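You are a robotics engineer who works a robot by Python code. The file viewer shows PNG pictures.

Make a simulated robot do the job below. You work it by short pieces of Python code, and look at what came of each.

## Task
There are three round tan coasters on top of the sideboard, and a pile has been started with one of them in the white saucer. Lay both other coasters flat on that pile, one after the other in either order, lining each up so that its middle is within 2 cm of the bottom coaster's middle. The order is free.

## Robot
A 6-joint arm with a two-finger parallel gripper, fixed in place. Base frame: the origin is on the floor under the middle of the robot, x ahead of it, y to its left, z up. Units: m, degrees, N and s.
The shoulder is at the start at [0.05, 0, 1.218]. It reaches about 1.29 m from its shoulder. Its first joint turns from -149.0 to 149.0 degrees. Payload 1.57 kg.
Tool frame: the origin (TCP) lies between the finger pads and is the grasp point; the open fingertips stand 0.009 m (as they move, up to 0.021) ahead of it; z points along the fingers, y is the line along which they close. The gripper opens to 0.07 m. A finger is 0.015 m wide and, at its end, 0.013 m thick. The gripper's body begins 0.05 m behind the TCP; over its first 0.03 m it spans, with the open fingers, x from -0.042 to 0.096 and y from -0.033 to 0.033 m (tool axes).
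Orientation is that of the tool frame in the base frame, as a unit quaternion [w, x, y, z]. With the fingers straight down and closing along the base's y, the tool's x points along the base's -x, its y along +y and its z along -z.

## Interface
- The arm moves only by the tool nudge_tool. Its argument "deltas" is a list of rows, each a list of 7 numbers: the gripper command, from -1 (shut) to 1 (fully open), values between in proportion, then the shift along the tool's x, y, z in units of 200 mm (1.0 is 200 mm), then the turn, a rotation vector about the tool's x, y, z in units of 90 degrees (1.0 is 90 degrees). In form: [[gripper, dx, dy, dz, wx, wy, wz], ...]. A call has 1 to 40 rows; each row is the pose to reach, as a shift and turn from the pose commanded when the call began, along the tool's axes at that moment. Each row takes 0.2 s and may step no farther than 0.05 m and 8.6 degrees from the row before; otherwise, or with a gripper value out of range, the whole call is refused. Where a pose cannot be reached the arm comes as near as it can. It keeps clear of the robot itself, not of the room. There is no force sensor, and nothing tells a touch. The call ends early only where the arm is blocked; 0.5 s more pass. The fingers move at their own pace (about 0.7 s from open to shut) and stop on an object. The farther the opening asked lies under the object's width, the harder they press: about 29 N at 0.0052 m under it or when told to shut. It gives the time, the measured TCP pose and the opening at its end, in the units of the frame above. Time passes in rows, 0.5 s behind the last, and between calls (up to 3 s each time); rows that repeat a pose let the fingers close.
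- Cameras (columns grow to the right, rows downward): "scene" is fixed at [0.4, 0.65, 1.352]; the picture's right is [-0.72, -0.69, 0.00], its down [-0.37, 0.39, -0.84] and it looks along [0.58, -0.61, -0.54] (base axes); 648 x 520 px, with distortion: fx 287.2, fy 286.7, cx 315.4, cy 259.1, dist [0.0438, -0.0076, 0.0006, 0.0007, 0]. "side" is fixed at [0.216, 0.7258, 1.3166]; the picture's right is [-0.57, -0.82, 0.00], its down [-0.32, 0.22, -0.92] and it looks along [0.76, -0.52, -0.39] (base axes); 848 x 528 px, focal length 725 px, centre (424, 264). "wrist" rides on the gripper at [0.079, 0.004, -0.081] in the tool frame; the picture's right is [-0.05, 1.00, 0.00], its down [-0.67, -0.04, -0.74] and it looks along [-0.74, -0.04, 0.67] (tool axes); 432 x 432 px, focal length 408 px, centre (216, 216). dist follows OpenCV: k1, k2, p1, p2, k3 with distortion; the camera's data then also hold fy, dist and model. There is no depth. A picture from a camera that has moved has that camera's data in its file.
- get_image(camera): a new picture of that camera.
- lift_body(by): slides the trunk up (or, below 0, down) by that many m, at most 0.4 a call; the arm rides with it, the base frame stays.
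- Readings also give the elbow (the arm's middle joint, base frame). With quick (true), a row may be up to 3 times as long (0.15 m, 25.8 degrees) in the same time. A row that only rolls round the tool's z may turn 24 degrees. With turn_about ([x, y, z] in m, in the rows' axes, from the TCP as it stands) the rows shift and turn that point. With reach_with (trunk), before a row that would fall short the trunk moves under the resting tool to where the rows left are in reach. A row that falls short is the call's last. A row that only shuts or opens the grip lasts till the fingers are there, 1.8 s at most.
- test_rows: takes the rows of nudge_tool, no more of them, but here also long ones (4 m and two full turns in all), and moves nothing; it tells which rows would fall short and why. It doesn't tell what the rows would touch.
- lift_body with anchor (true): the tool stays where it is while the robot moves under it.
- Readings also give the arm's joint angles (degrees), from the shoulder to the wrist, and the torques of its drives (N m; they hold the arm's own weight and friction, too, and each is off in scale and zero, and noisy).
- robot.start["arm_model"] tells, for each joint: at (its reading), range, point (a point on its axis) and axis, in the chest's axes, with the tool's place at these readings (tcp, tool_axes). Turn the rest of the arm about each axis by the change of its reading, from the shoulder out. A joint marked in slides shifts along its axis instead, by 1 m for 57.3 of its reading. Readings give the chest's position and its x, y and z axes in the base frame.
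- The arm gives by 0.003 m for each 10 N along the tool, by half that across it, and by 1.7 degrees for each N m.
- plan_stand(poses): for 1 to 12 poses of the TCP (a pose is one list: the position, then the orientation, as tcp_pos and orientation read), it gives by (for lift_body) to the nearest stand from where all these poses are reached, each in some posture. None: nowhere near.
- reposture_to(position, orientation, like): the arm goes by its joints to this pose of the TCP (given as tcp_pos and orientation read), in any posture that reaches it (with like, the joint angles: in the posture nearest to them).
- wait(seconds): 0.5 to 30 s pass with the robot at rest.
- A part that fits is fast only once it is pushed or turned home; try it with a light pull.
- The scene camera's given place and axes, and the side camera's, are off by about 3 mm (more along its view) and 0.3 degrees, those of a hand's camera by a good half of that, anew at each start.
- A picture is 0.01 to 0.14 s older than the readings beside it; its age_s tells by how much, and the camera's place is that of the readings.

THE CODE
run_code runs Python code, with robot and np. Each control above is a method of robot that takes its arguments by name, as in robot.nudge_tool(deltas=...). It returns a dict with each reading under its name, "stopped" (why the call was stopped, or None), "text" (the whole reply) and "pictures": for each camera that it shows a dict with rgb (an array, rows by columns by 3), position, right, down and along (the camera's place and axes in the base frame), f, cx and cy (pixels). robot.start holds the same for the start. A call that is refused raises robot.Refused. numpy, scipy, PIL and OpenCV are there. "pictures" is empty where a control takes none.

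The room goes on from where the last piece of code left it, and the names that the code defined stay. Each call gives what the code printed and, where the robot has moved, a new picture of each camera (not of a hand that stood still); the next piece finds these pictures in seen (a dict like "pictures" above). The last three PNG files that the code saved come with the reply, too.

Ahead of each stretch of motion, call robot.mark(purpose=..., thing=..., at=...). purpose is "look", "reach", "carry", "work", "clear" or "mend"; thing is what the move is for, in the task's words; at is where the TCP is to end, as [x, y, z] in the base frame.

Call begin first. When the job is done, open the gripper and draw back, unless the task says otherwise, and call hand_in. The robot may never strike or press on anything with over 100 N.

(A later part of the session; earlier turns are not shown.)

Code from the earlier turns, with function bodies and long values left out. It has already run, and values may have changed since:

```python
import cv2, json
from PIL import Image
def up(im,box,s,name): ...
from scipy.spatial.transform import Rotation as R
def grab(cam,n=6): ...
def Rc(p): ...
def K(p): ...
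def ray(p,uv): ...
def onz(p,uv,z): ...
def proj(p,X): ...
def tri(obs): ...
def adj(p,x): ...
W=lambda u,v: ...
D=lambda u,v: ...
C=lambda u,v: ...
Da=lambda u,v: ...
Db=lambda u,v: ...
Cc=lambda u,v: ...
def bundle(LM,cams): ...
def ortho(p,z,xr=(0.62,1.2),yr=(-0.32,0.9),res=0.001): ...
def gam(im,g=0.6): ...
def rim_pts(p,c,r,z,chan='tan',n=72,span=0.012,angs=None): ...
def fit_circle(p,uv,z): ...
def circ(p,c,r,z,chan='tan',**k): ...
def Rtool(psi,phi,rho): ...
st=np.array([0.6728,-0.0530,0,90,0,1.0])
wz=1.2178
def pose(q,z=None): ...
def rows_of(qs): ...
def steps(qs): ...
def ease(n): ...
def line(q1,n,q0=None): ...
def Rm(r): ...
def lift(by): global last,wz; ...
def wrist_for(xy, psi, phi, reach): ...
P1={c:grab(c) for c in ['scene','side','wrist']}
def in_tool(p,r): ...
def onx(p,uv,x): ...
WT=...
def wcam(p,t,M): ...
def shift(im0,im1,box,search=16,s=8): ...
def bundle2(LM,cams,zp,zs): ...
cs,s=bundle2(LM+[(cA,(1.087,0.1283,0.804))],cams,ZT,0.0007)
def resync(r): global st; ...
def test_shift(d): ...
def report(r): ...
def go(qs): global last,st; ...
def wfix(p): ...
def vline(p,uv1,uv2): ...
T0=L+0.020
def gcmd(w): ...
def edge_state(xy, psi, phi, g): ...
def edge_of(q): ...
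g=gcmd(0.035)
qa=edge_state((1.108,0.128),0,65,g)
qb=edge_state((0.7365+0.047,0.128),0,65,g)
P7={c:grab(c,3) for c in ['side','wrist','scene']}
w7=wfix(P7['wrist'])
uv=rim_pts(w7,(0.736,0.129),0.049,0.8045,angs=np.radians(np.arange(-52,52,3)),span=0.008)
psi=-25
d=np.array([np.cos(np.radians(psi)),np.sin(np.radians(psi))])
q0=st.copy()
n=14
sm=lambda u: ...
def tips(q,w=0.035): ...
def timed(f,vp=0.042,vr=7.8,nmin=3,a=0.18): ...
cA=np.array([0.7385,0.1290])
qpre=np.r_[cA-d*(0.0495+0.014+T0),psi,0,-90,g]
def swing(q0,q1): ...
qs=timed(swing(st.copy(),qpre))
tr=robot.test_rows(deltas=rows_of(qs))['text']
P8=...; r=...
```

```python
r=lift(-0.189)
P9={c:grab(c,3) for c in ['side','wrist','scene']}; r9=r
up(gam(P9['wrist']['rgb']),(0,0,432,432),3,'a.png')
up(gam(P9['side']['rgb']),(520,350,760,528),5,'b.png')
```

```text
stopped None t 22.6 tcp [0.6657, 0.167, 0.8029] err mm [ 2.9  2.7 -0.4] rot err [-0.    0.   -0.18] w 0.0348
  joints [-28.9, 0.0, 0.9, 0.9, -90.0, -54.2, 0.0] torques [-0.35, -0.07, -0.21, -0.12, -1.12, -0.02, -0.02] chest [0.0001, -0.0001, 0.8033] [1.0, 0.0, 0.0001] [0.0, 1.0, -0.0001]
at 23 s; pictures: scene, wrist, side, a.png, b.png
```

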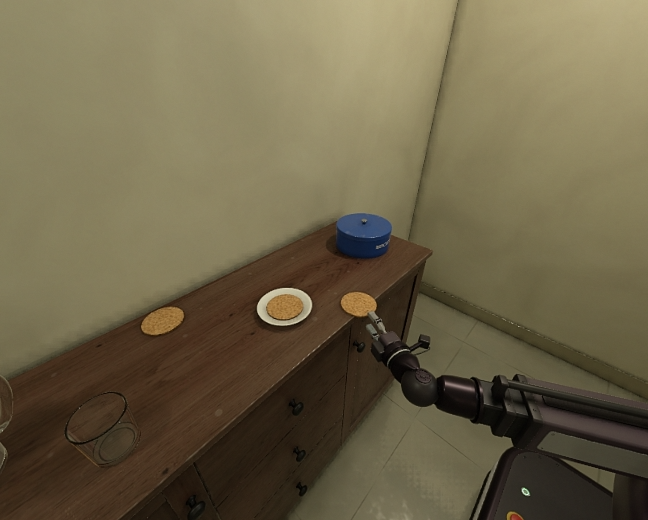

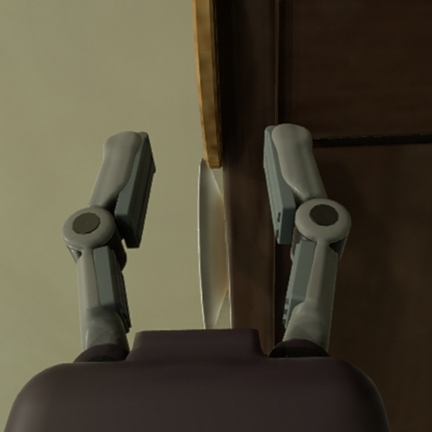

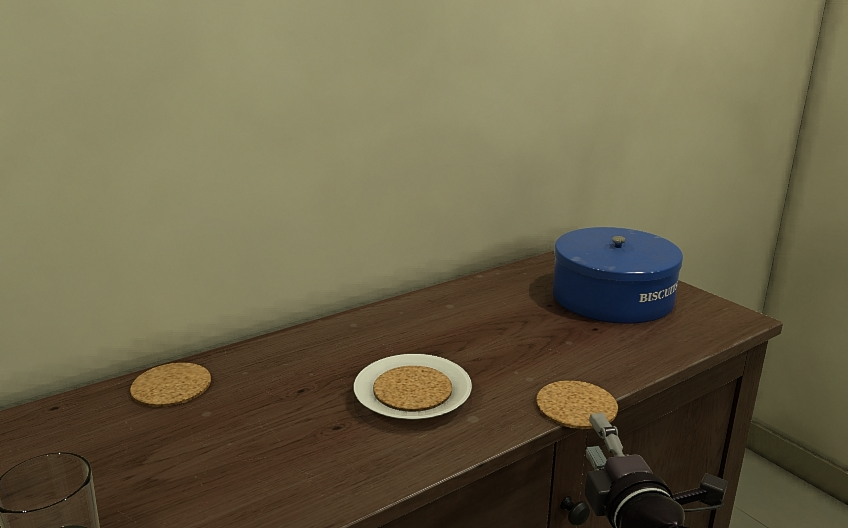

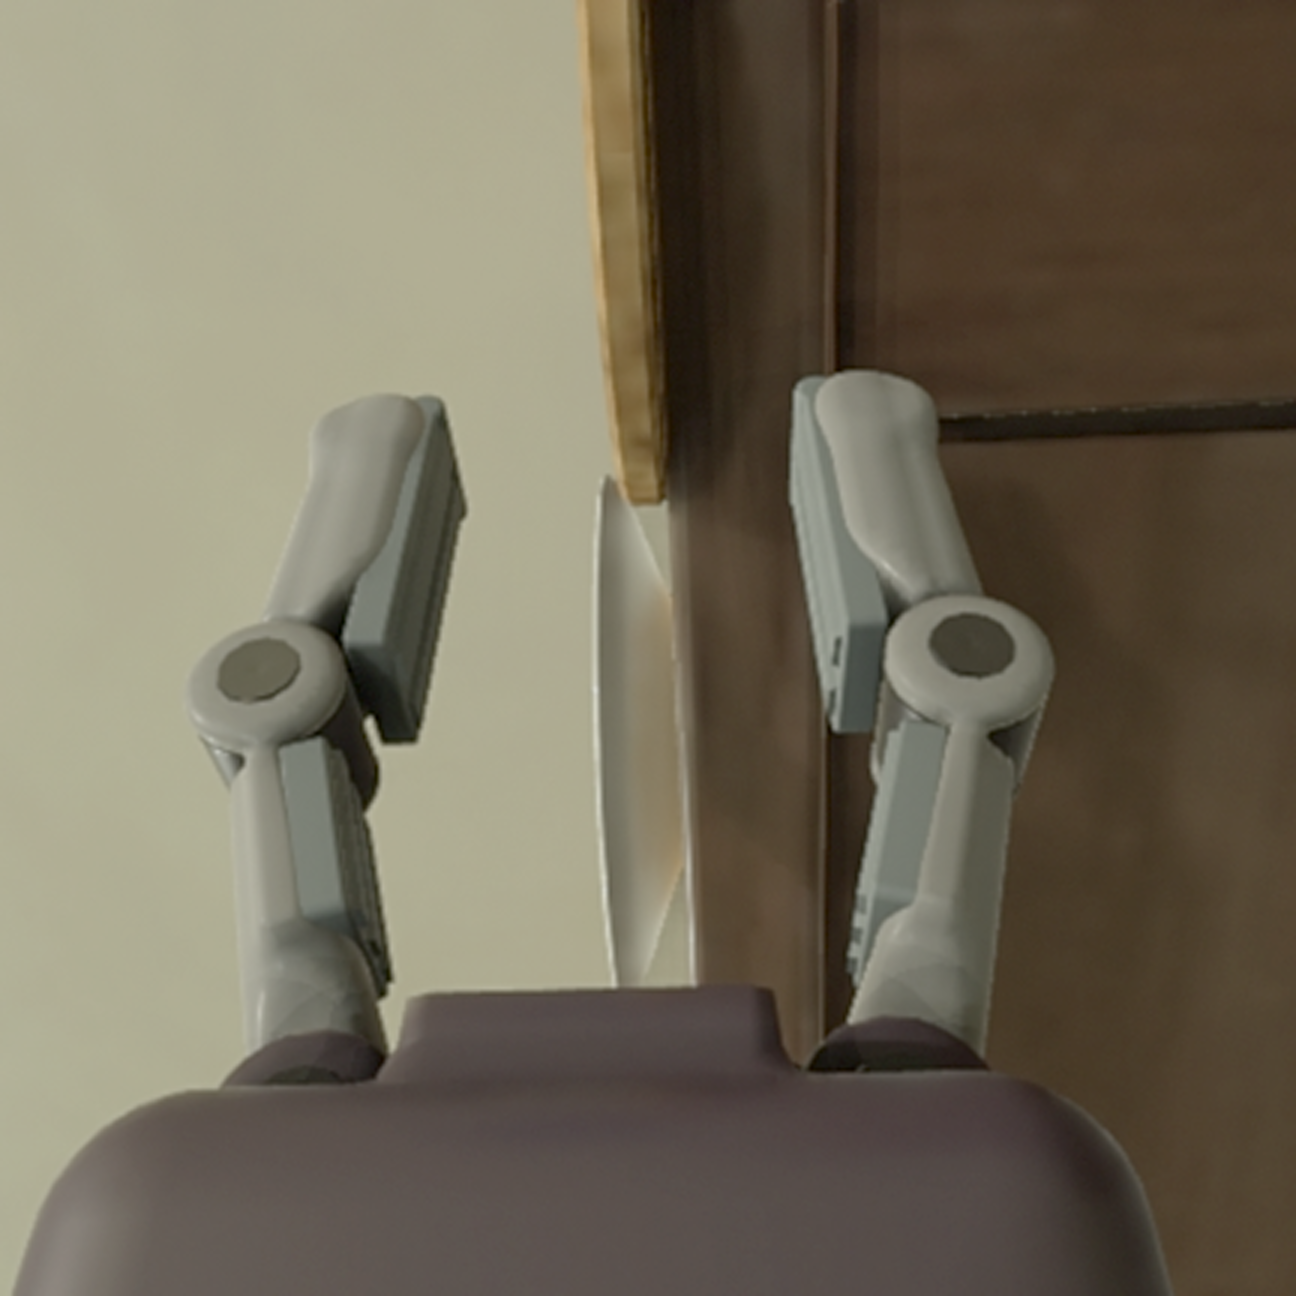

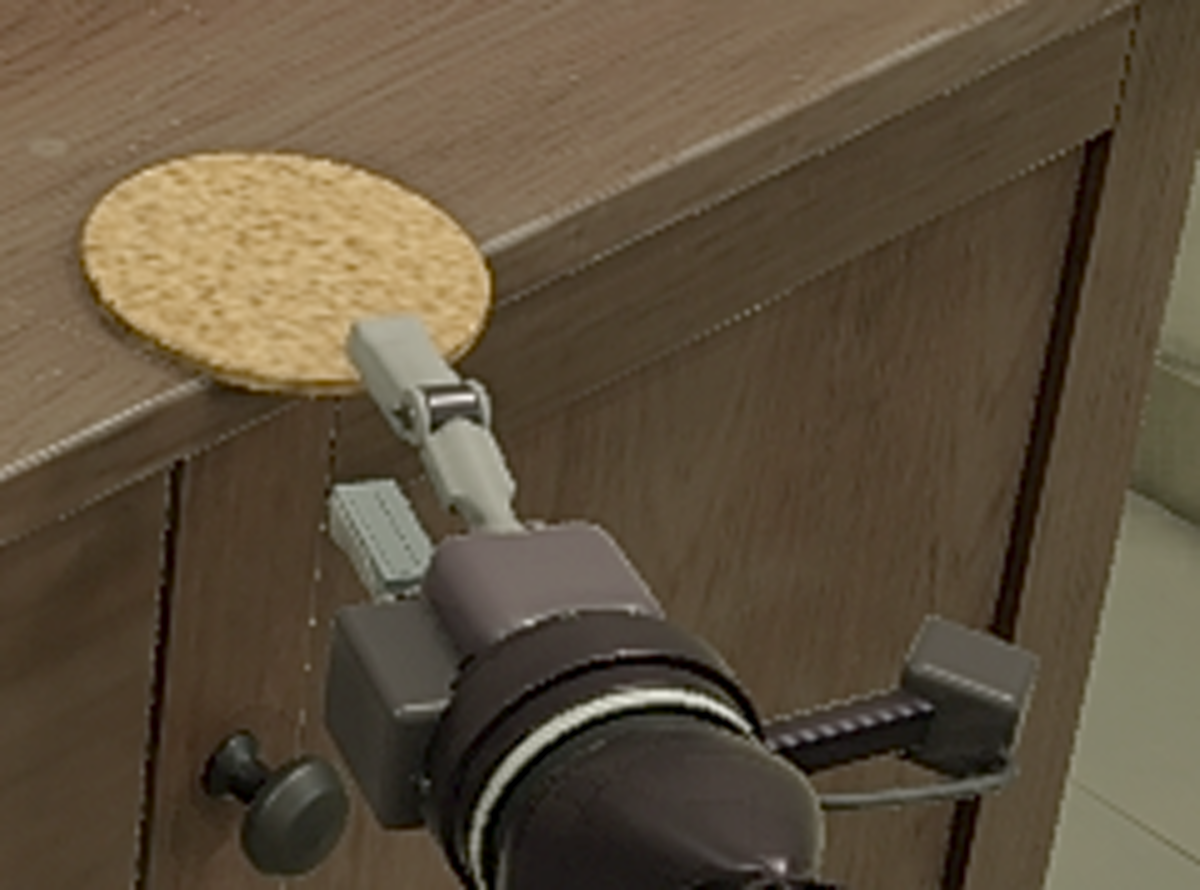

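```python
WT['position']=np.array([0.0798,0.0067,-0.0803]); wtt=dict(P1['wrist'],**WT)
dd=ray(wtt,[W(645,503)])[0]; o=WT['position']; n2=np.array([-dd[2],dd[0]]); n2/=np.linalg.norm(n2); n2*=np.sign(n2[1])
p,M=pose(st); print('centre in tool by fixed cams',M.T@(np.r_[0.7385,0.1297,0.8025]-np.array(r9['tcp_pos'])))
for xc in (-0.002,0,0.002): print(xc,'centre z in tool',o[2]+(0.0495-(xc-o[0])*n2[0])/n2[1])
adv=0.0290
q=st.copy(); q[:2]+=d*adv
print('tip corner x',(np.array(r9['tcp_pos'])+M@np.array([-0.0075,0,0.021+adv]))[0])
qs=line(q,4); qs[2][5]=gcmd(0.028); qs[3][5]=gcmd(0.018); qc=q.copy(); qc[5]=-1
r=go(qs+[qc])
P10={c:grab(c,3) for c in ['side','wrist']}; r10=r
up(gam(P10['wrist']['rgb']),(0,0,432,432),3,'a.png')
up(gam(P10['side']['rgb']),(520,350,760,528),5,'b.png')
```

```text
centre in tool by fixed cams [0.003  0.0004 0.0817]
-0.002 centre z in tool 0.08763968414709715
0 centre z in tool 0.08536600830657641
0.002 centre z in tool 0.0830923324660557
tip corner x 0.7141850263148877
stopped None t 24.1 tcp [0.6912, 0.1544, 0.8035] err mm [2.1 2.4 0.2] rot err [-0.    0.   -0.18] w 0.006
  joints [-26.3, 0.0, 1.4, 1.4, -89.9, -51.6, -0.1] torques [-0.23, -0.07, -0.25, -0.13, -1.11, -0.02, -0.01] chest [0.0006, 0.0011, 0.8043] [1.0, 0.0, 0.0001] [0.0, 1.0, 0.0]
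at 24 s; pictures: scene, wrist, side, a.png, b.png
```

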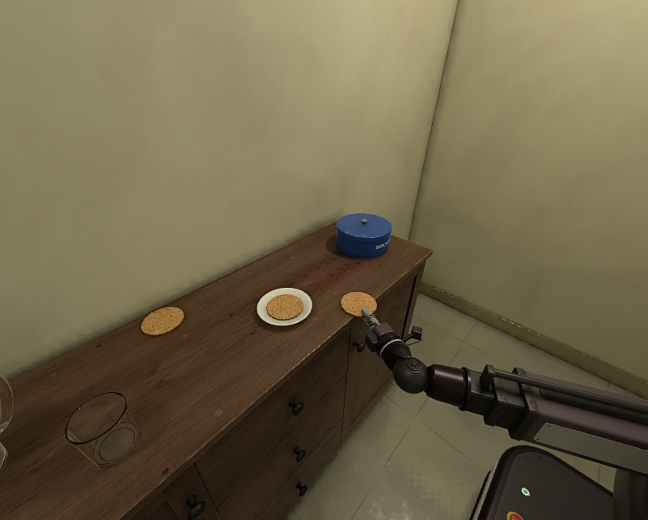

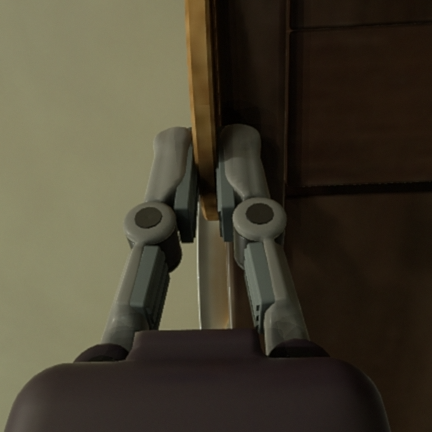

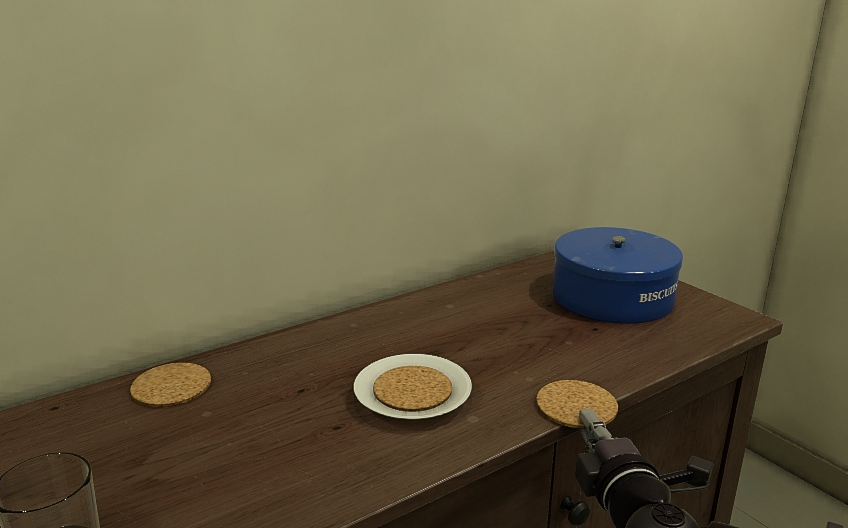

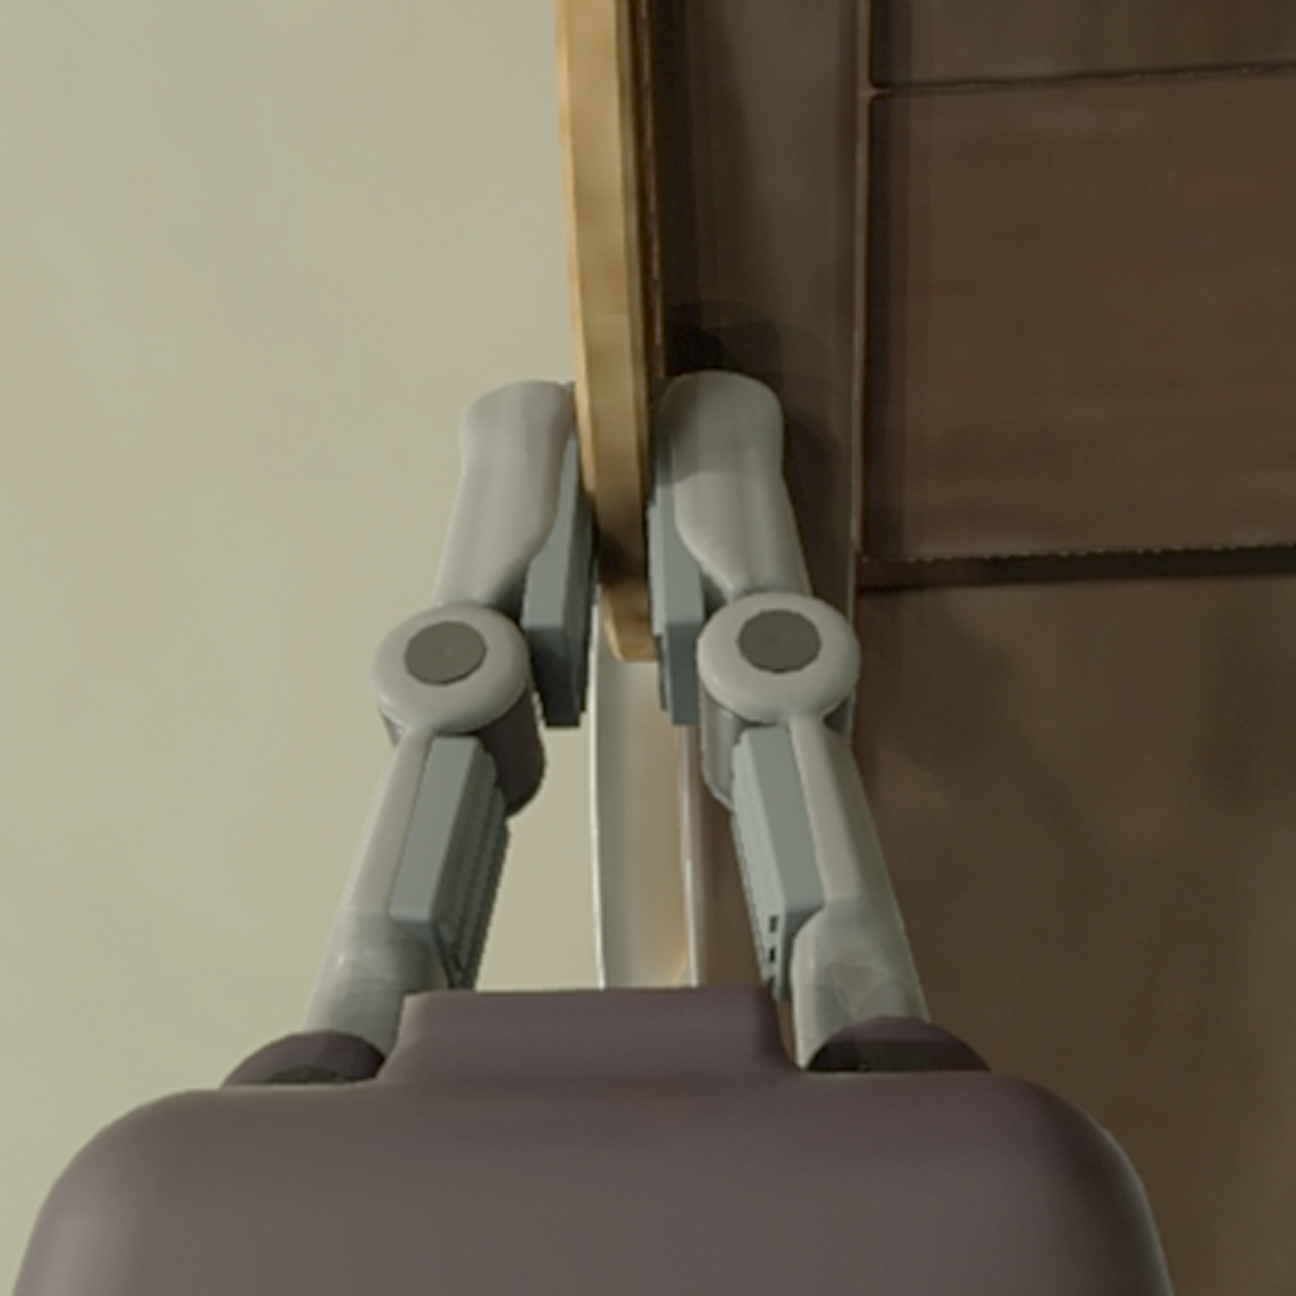

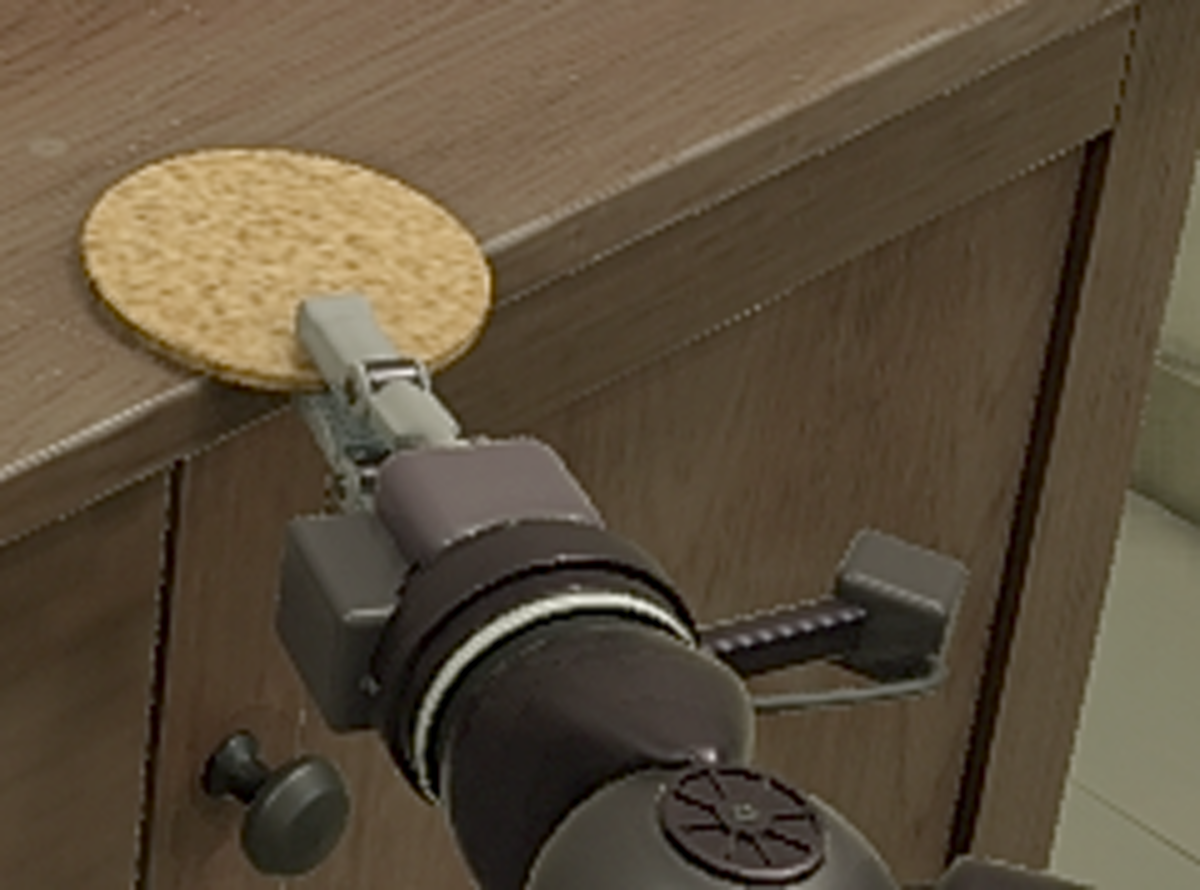

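```python
RC=0.0495
Pc=np.array([0.8705,0.2885]); zp=0.815
OFF=np.array([0.0017,0.0020])   # measured minus tracked xy
cin=np.array([0.0025,0,0.0535])  # coaster centre in the tool frame
def far_edge(q,cin):
    p,M=pose(q); return p+M@(cin+np.array([0,0.0027,RC]))+np.r_[OFF,0]
def state_for_edge(F,psi,phi,cin,g=-1):
    q=np.array([0,0,psi,phi,-90,g],float); q[:2]=np.array(F[:2])-far_edge(q,cin)[:2]; return q
psiR=10; dR=np.array([np.cos(np.radians(psiR)),np.sin(np.radians(psiR))])
F=Pc+dR*(RC-0.002)
robot.mark(purpose='carry',thing='right-hand coaster',at=[0.825,0.281,0.873])
r=lift(0.976-wz)
q0=st.copy(); q1=state_for_edge(F,psiR,28.5,cin); print(q1,far_edge(q1,cin))
qs=timed(lambda u:q0+(q1-q0)*u,vp=0.035,vr=6); print(len(qs),steps(qs)); tr=robot.test_rows(deltas=rows_of(qs))['text']; print(tr)
if tr.startswith('every') and r['gripper_width']>0.003:
    r=go(qs)
    P11={c:grab(c,4) for c in ['side','wrist','scene']}; r11=r
    up(gam(P11['wrist']['rgb']),(0,0,432,432),3,'a.png')
    up(gam(P11['side']['rgb']),(340,280,560,440),6,'b.png')
```

```text
stopped None t 26.6 tcp [0.6911, 0.1538, 0.9775] err mm [2.  1.8 1.5] rot err [-0.    0.   -0.18] w 0.0
  joints [-26.3, 0.0, 1.4, 1.4, -90.1, -51.5, 0.0] torques [0.44, -0.1, 0.14, 0.3, -1.17, 0.05, 0.03] chest [-0.0013, 0.0005, 0.9758] [1.0, 0.0, 0.0] [0.0, 1.0, 0.0]
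[  0.6662   0.2533  10.      28.5    -90.      -1.    ] [0.9173 0.2967 0.8357]
10 (np.float64(0.028832377222162794), np.float64(5.5038712005198525))
every row is in reach
at 27 s; pictures: scene, wrist, side
```

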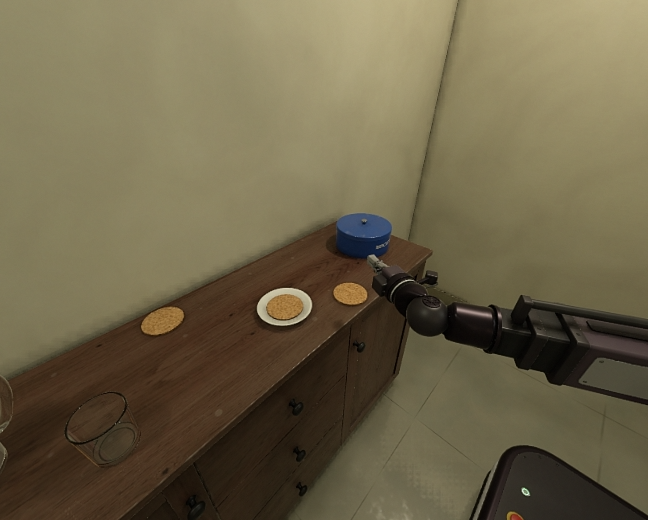

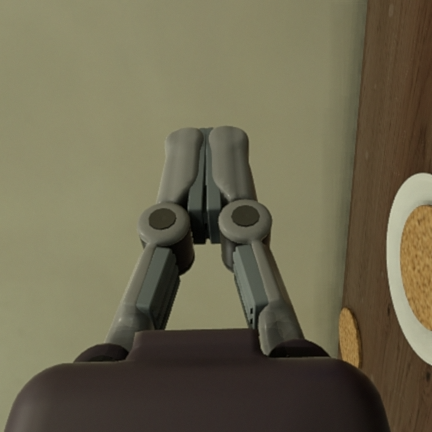

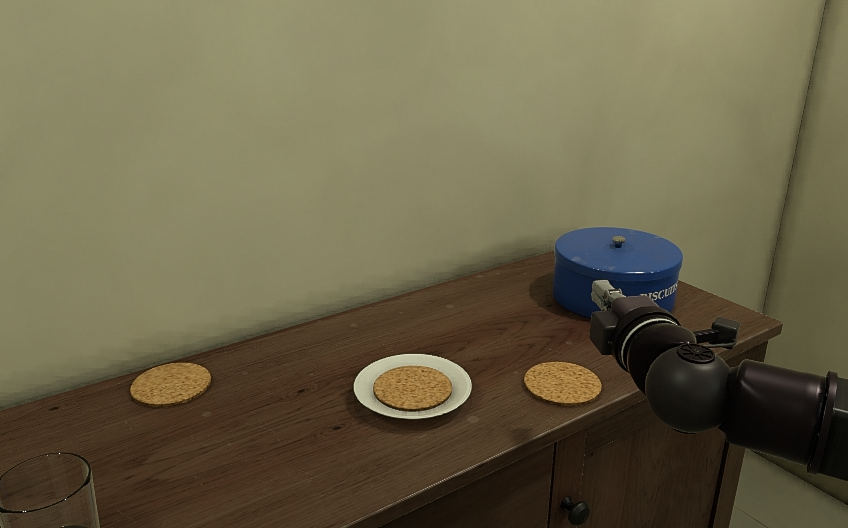

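```python
P11={c:grab(c,4) for c in ['side','wrist','scene']}; r11=last
for k in ('side','scene'): print(k,circ(dict(cs[k],rgb=P11[k]['rgb']),(0.785,0.107),0.049,0.8045))
a=cv2.resize(gam(P10['wrist']['rgb'])[100:270,120:290],None,fx=5,fy=5,interpolation=cv2.INTER_CUBIC)
b=cv2.resize(gam(P11['wrist']['rgb'])[100:270,120:290],None,fx=5,fy=5,interpolation=cv2.INTER_CUBIC)
Image.fromarray(np.hstack([a,b])).save('a.png')
o1=ortho(dict(cs['side'],rgb=P7['side']['rgb']),0.8045,(0.68,0.80),(0.07,0.19),0.0002)
o2=ortho(dict(cs['side'],rgb=P11['side']['rgb']),0.8045,(0.725,0.845),(0.047,0.167),0.0002)
Image.fromarray(np.hstack([o1[:600,:600],o2[:600,:600]])).save('b.png')
up(gam(P9['wrist']['rgb']),(170,0,250,180),7,'c.png')
print(r10['text']); print(last['text'])
```

```text
side (array([0.7833, 0.1104, 0.0501]), np.float64(0.0003))
scene (array([0.7833, 0.1107, 0.0496]), np.float64(0.0006))
t: 24.1
tcp_pos: [0.6912, 0.1544, 0.8035]
orientation: [0.379, -0.379, 0.597, -0.597]
gripper_width: 0.006
joint angles: [-26.3, 0.0, 1.4, 1.4, -89.9, -51.6, -0.1]
joint torques: [-0.23, -0.07, -0.25, -0.13, -1.11, -0.02, -0.01]
elbow: [0.4351, 0.1869, 0.8053]
joints allow a turn about the tool's z of: [170.0, -170.0]
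trunk travel left (down, up): [-0.299, 0.671]
chest position: [0.0006, 0.0011, 0.8043]
chest axes: [[1.0, 0.0, 0.0001], [0.0, 1.0, 0.0], [-0.0001, 0.0, 1.0]]
t: 26.6
tcp_pos: [0.6911, 0.1538, 0.9775]
orientation: [-0.379, 0.379, -0.597, 0.597]
gripper_width: 0.0
joint angles: [-26.3, 0.0, 1.4, 1.4, -90.1, -51.5, 0.0]
joint torques: [0.44, -0.1, 0.14, 0.3, -1.17, 0.05, 0.03]
elbow: [0.433, 0.1889, 0.9746]
trunk travel left (down, up): [-0.472, 0.498]
chest position: [-0.0013, 0.0005, 0.9758]
chest axes: [[1.0, 0.0, 0.0], [0.0, 1.0, 0.0], [0.0, 0.0, 1.0]]
at 27 s; pictures: a.png, b.png, c.png
```

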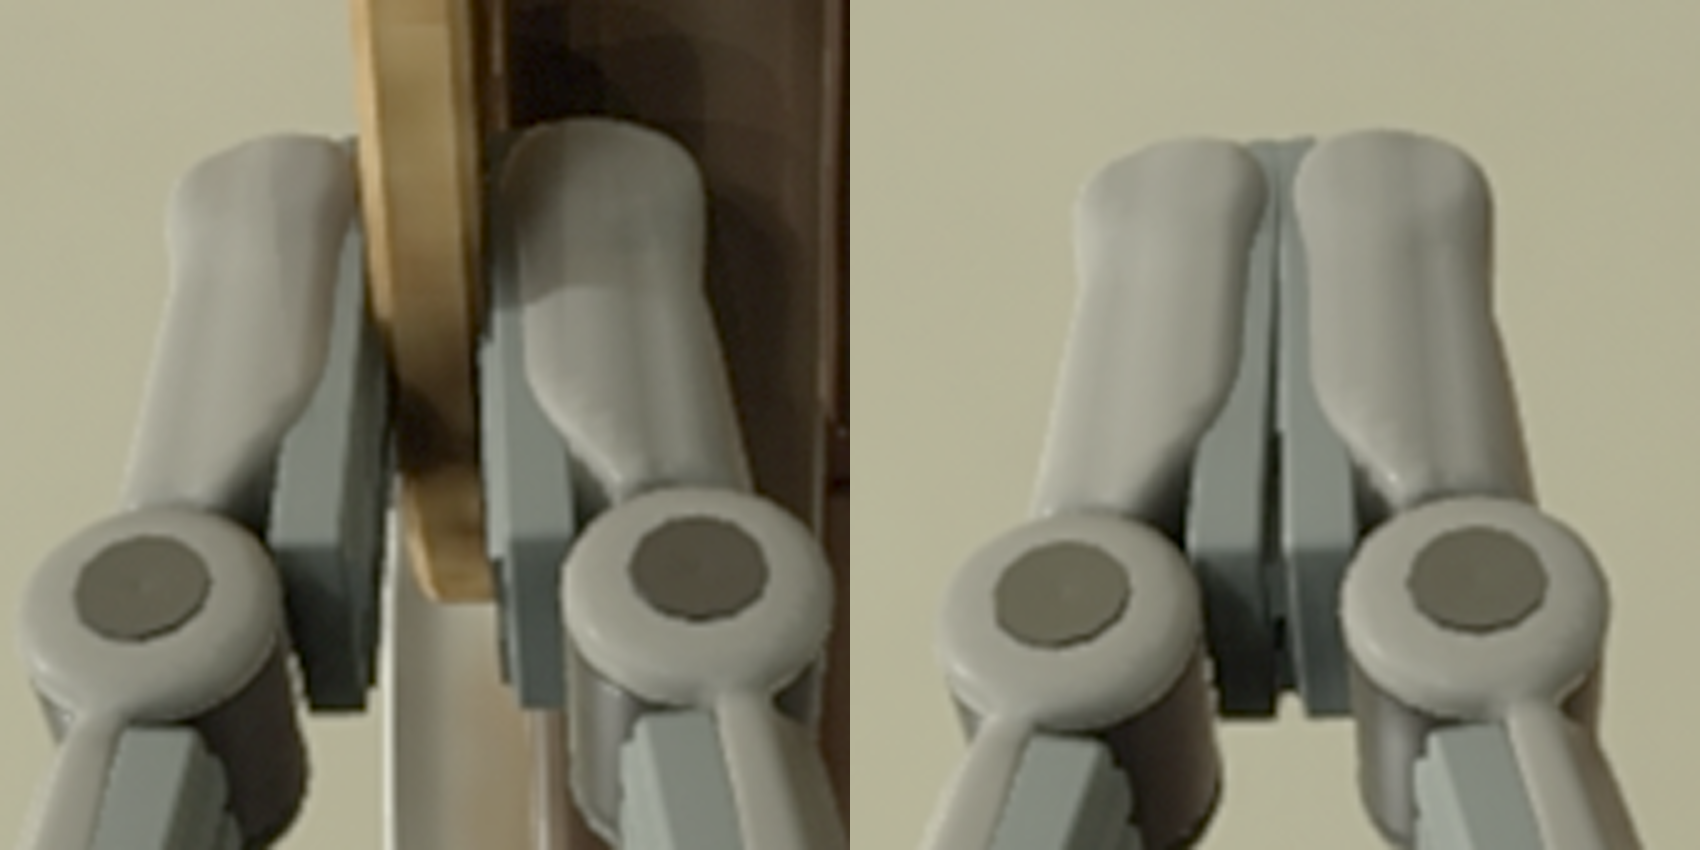

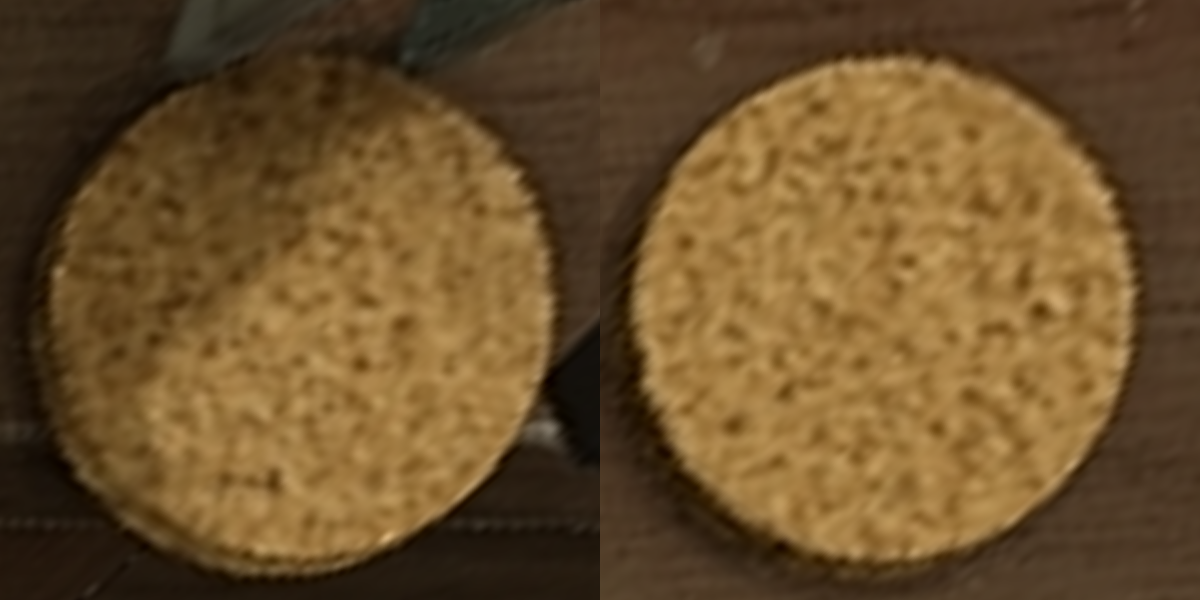

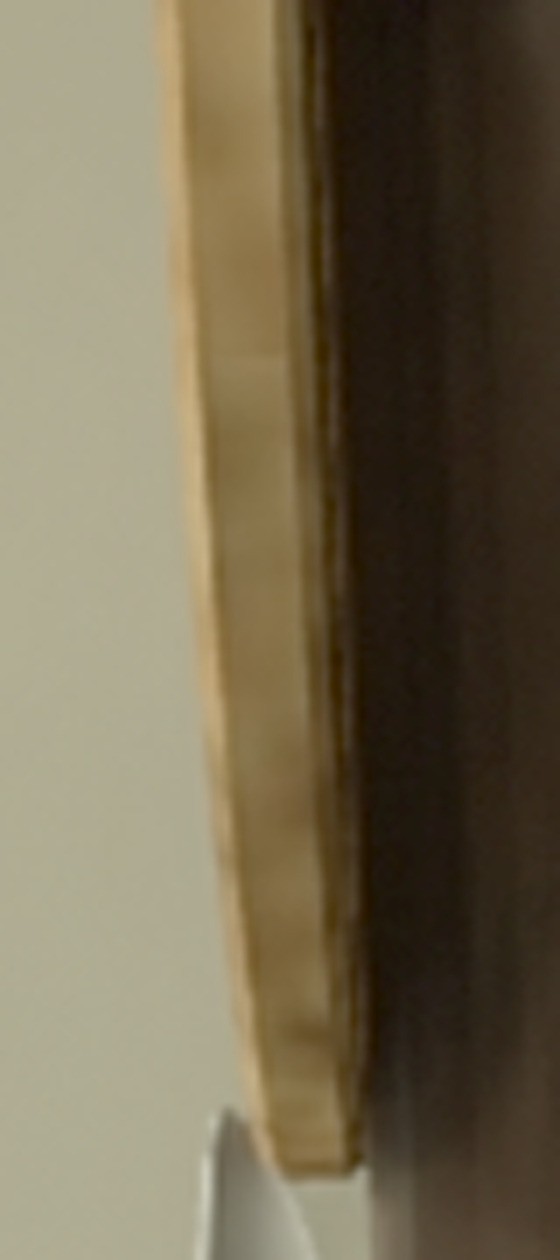

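```python
def disc(rgb,c,z=0.8045):
    o=ortho(dict(cs['side'],rgb=rgb),z,(c[0]-0.05,c[0]+0.05),(c[1]-0.05,c[1]+0.05),0.0005)[:200,:200].astype(np.float32).sum(2)
    o=np.log(o+1); return cv2.GaussianBlur(o,(0,0),1.5)-cv2.GaussianBlur(o,(0,0),8)
yy,xx=np.mgrid[:200,:200]; mk=np.hypot(xx-99.5,yy-99.5)<75
def match(a,b):
    out=[]
    for fl in (0,1):
        aa=a[:,::-1].copy() if fl else a
        for ang in range(0,360,2):
            t=cv2.warpAffine(aa,cv2.getRotationMatrix2D((99.5,99.5),ang,1),(200,200))[45:155,45:155]
            out.append((float(cv2.matchTemplate(b[40:160,40:160],t,cv2.TM_CCOEFF_NORMED).max()),fl,ang))
    return sorted(out)[::-1][:5]
a=disc(P8['side']['rgb'],(0.7387,0.1296)); b=disc(P11['side']['rgb'],(0.7833,0.1104))
print(match(a,b))
print('pinch vs before',match(a,disc(P10['side']['rgb'],(0.7387,0.1296),0.8053))[:2])
for nm,P in (('P8',P8),('P9',P9),('P10',P10)):
    print(nm,circ(dict(cs['side'],rgb=P['side']['rgb']),(0.7387,0.1296),0.05,0.8045,angs=np.radians(np.arange(-130,120,4))))
```

```text
[(0.193595290184021, 1, 6), (0.18862491846084595, 1, 160), (0.18272066116333008, 1, 162), (0.17751407623291016, 1, 4), (0.1772017627954483, 1, 8)]
pinch vs before [(0.7727369070053101, 0, 0), (0.727314829826355, 0, 358)]
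P8 (array([0.7389, 0.1296, 0.05  ]), np.float64(0.0003))
P9 (array([0.7389, 0.1295, 0.05  ]), np.float64(0.0003))
P10 (array([0.7396, 0.1285, 0.0501]), np.float64(0.0003))
at 27 s; pictures: none, as the robot has not moved
```

```python
from scipy.optimize import brentq
def phi_for(ze): return brentq(lambda p: wz-T0*np.sin(np.radians(p))-0.0075*np.cos(np.radians(p))-ze,5,85)
def dirv(psi): return np.array([np.cos(np.radians(psi)),np.sin(np.radians(psi))])
def hook_path(q0,exy,psi,ze,g,hold=0.8):
    ph=phi_for(ze); e0=edge_of(q0)
    def f(u):
        q=q0.copy(); v=sm(u/hold); vr=0.5*v+0.5*(1-(1-min(u/0.9,1))**1.5)
        q[3]=q0[3]+(ph-q0[3])*u; q[2]=q0[2]+(psi-q0[2])*v; q[4]=q0[4]*(1-vr); q[5]=g
        tgt=e0[:2]+(np.array(exy)-e0[:2])*(1-(1-min(u/0.93,1))**2)
        q[:2]=0; q[:2]=tgt-edge_of(q)[:2]; return q
    return f
OFFH=np.array([0.0010,0.0016])
cA=np.array([0.7833,0.1105]); psi=-22; d=dirv(psi); g=gcmd(0.035)
exy=cA-OFFH+d*(0.0463+0.006)
qs=timed(hook_path(st.copy(),exy,psi,0.8018,g))
for q in qs: print(np.round(q,3),np.round(edge_of(q),4),round(tips(q)[:,2].min(),4),round(np.hypot(q[0]-.05,q[1]),3))
tr=robot.test_rows(deltas=rows_of(qs))['text']; print(steps(qs),tr)
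robot.mark(purpose='mend',thing='right-hand coaster',at=[float(v) for v in pose(qs[-1])[0]])
if tr.startswith('every'):
    r=go(qs)
    P12={c:grab(c,2) for c in ['side','wrist']}; r12=r
    up(gam(P12['wrist']['rgb']),(0,0,432,300),3,'a.png')
```

```text
[  0.524   0.229 -24.998   0.672 -89.065   0.   ] [0.7073 0.1356 0.9735] 0.944 0.526
[  0.533   0.226 -24.971   2.554 -86.167   0.   ] [0.7163 0.1322 0.9663] 0.9369 0.533
[  0.546   0.22  -24.879   5.369 -81.138   0.   ] [0.729  0.1274 0.9556] 0.9265 0.543
[  0.561   0.214 -24.706   8.613 -74.472   0.   ] [0.7428 0.1223 0.9431] 0.9149 0.554
[  0.574   0.208 -24.491  11.633 -67.612   0.   ] [0.7547 0.1178 0.9316] 0.9047 0.564
[  0.587   0.201 -24.25   14.501 -60.671   0.   ] [0.7652 0.1139 0.9208] 0.8957 0.573
[  0.599   0.195 -23.991  17.288 -53.681   0.   ] [0.7747 0.1103 0.9105] 0.8875 0.582
[  0.61    0.189 -23.72   20.044 -46.663   0.   ] [0.7833 0.1071 0.9005] 0.88 0.591
[  0.621   0.183 -23.44   22.815 -39.636   0.   ] [0.7913 0.1041 0.8908] 0.873 0.6
[  0.632   0.177 -23.155  25.652 -32.62    0.   ] [0.7987 0.1013 0.8811] 0.8663 0.608
[  0.643   0.171 -22.871  28.614 -25.644   0.   ] [0.8056 0.0988 0.8714] 0.8597 0.617
[  0.655   0.164 -22.591  31.789 -18.755   0.   ] [0.812  0.0963 0.8614] 0.8528 0.627
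[  0.667   0.158 -22.326  35.332 -12.045   0.   ] [0.8181 0.0941 0.8508] 0.8452 0.637
[  0.681   0.151 -22.1    39.576  -5.781   0.   ] [0.8239 0.0919 0.8389] 0.836 0.649
[  0.7     0.142 -22.     45.375  -1.265   0.   ] [0.8289 0.09   0.824 ] 0.8229 0.665
[  0.716   0.136 -22.     50.944  -0.      0.   ] [0.8308 0.0893 0.8112] 0.8105 0.679
[  0.725   0.132 -22.     54.4    -0.      0.   ] [0.8308 0.0893 0.8041] 0.8032 0.688
[  0.728   0.131 -22.     55.552  -0.      0.   ] [0.8308 0.0893 0.8018] 0.801 0.691
(np.float64(0.018276481404459748), np.float64(7.462978800416643)) every row is in reach
stopped None t 31.1 tcp [0.828, 0.0941, 0.8219] err mm [ 2.   2.9 -0.6] rot err [-0.01 -0.06 -0.21] w 0.0347
  joints [-11.1, 0.0, 6.1, 6.1, -20.7, -61.7, 38.5] torques [-0.25, -0.1, 0.24, 0.34, -0.47, 0.54, -0.02] chest [-0.0012, 0.0006, 0.9757] [1.0, 0.0, 0.0] [0.0, 1.0, -0.0001]
at 31 s; pictures: scene, wrist, side, a.png
```

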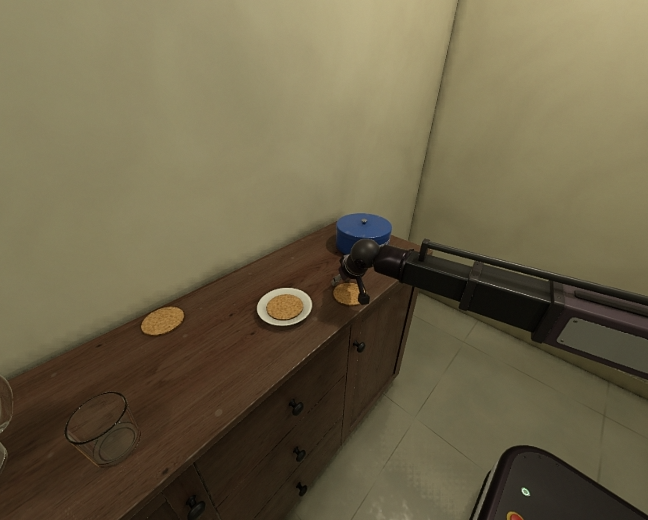

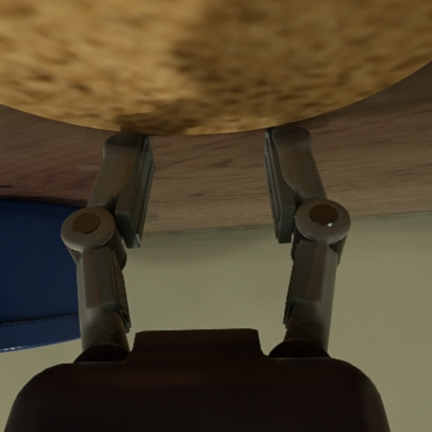

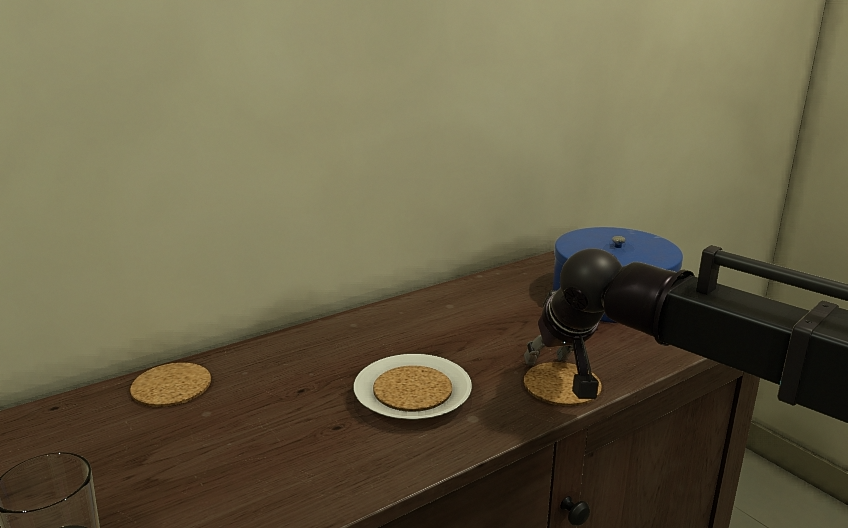

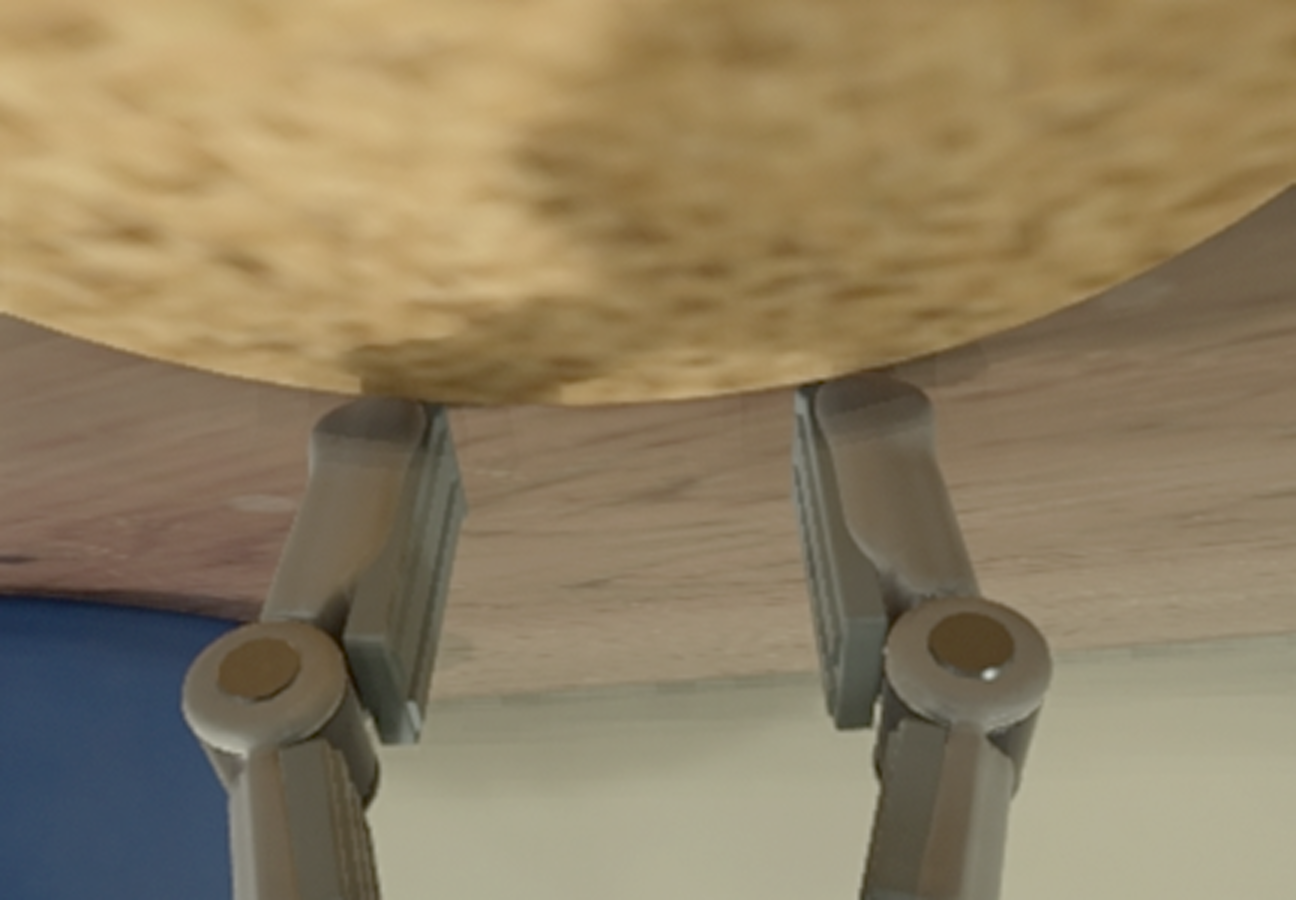

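```python
q=st.copy(); q[:2]-=d*0.0603
robot.mark(purpose='mend',thing='right-hand coaster',at=[float(v) for v in pose(q)[0]])
r=go(line(q,7))
P13={c:grab(c,3) for c in ['side','wrist','scene']}; r13=r
for k in ('side','scene'): print(k,circ(dict(cs[k],rgb=P13[k]['rgb']),(0.733,0.131),0.05,0.8045))
up(gam(P13['side']['rgb']),(480,280,720,460),5,'b.png')
```

```text
stopped None t 32.8 tcp [0.7721, 0.1169, 0.8222] err mm [ 2.   3.1 -0.3] rot err [-0.03 -0.16 -0.21] w 0.0347
  joints [-14.0, 0.0, 4.7, 4.7, -22.2, -62.8, 41.7] torques [-0.48, -0.07, -0.28, -0.16, -0.43, 0.48, 0.06] chest [-0.0012, 0.0006, 0.9758] [1.0, 0.0, 0.0001] [0.0, 1.0, -0.0001]
side (array([0.7326, 0.1325, 0.05  ]), np.float64(0.0007))
scene (array([0.7319, 0.1323, 0.0507]), np.float64(0.001))
at 33 s; pictures: scene, wrist, side, b.png
```

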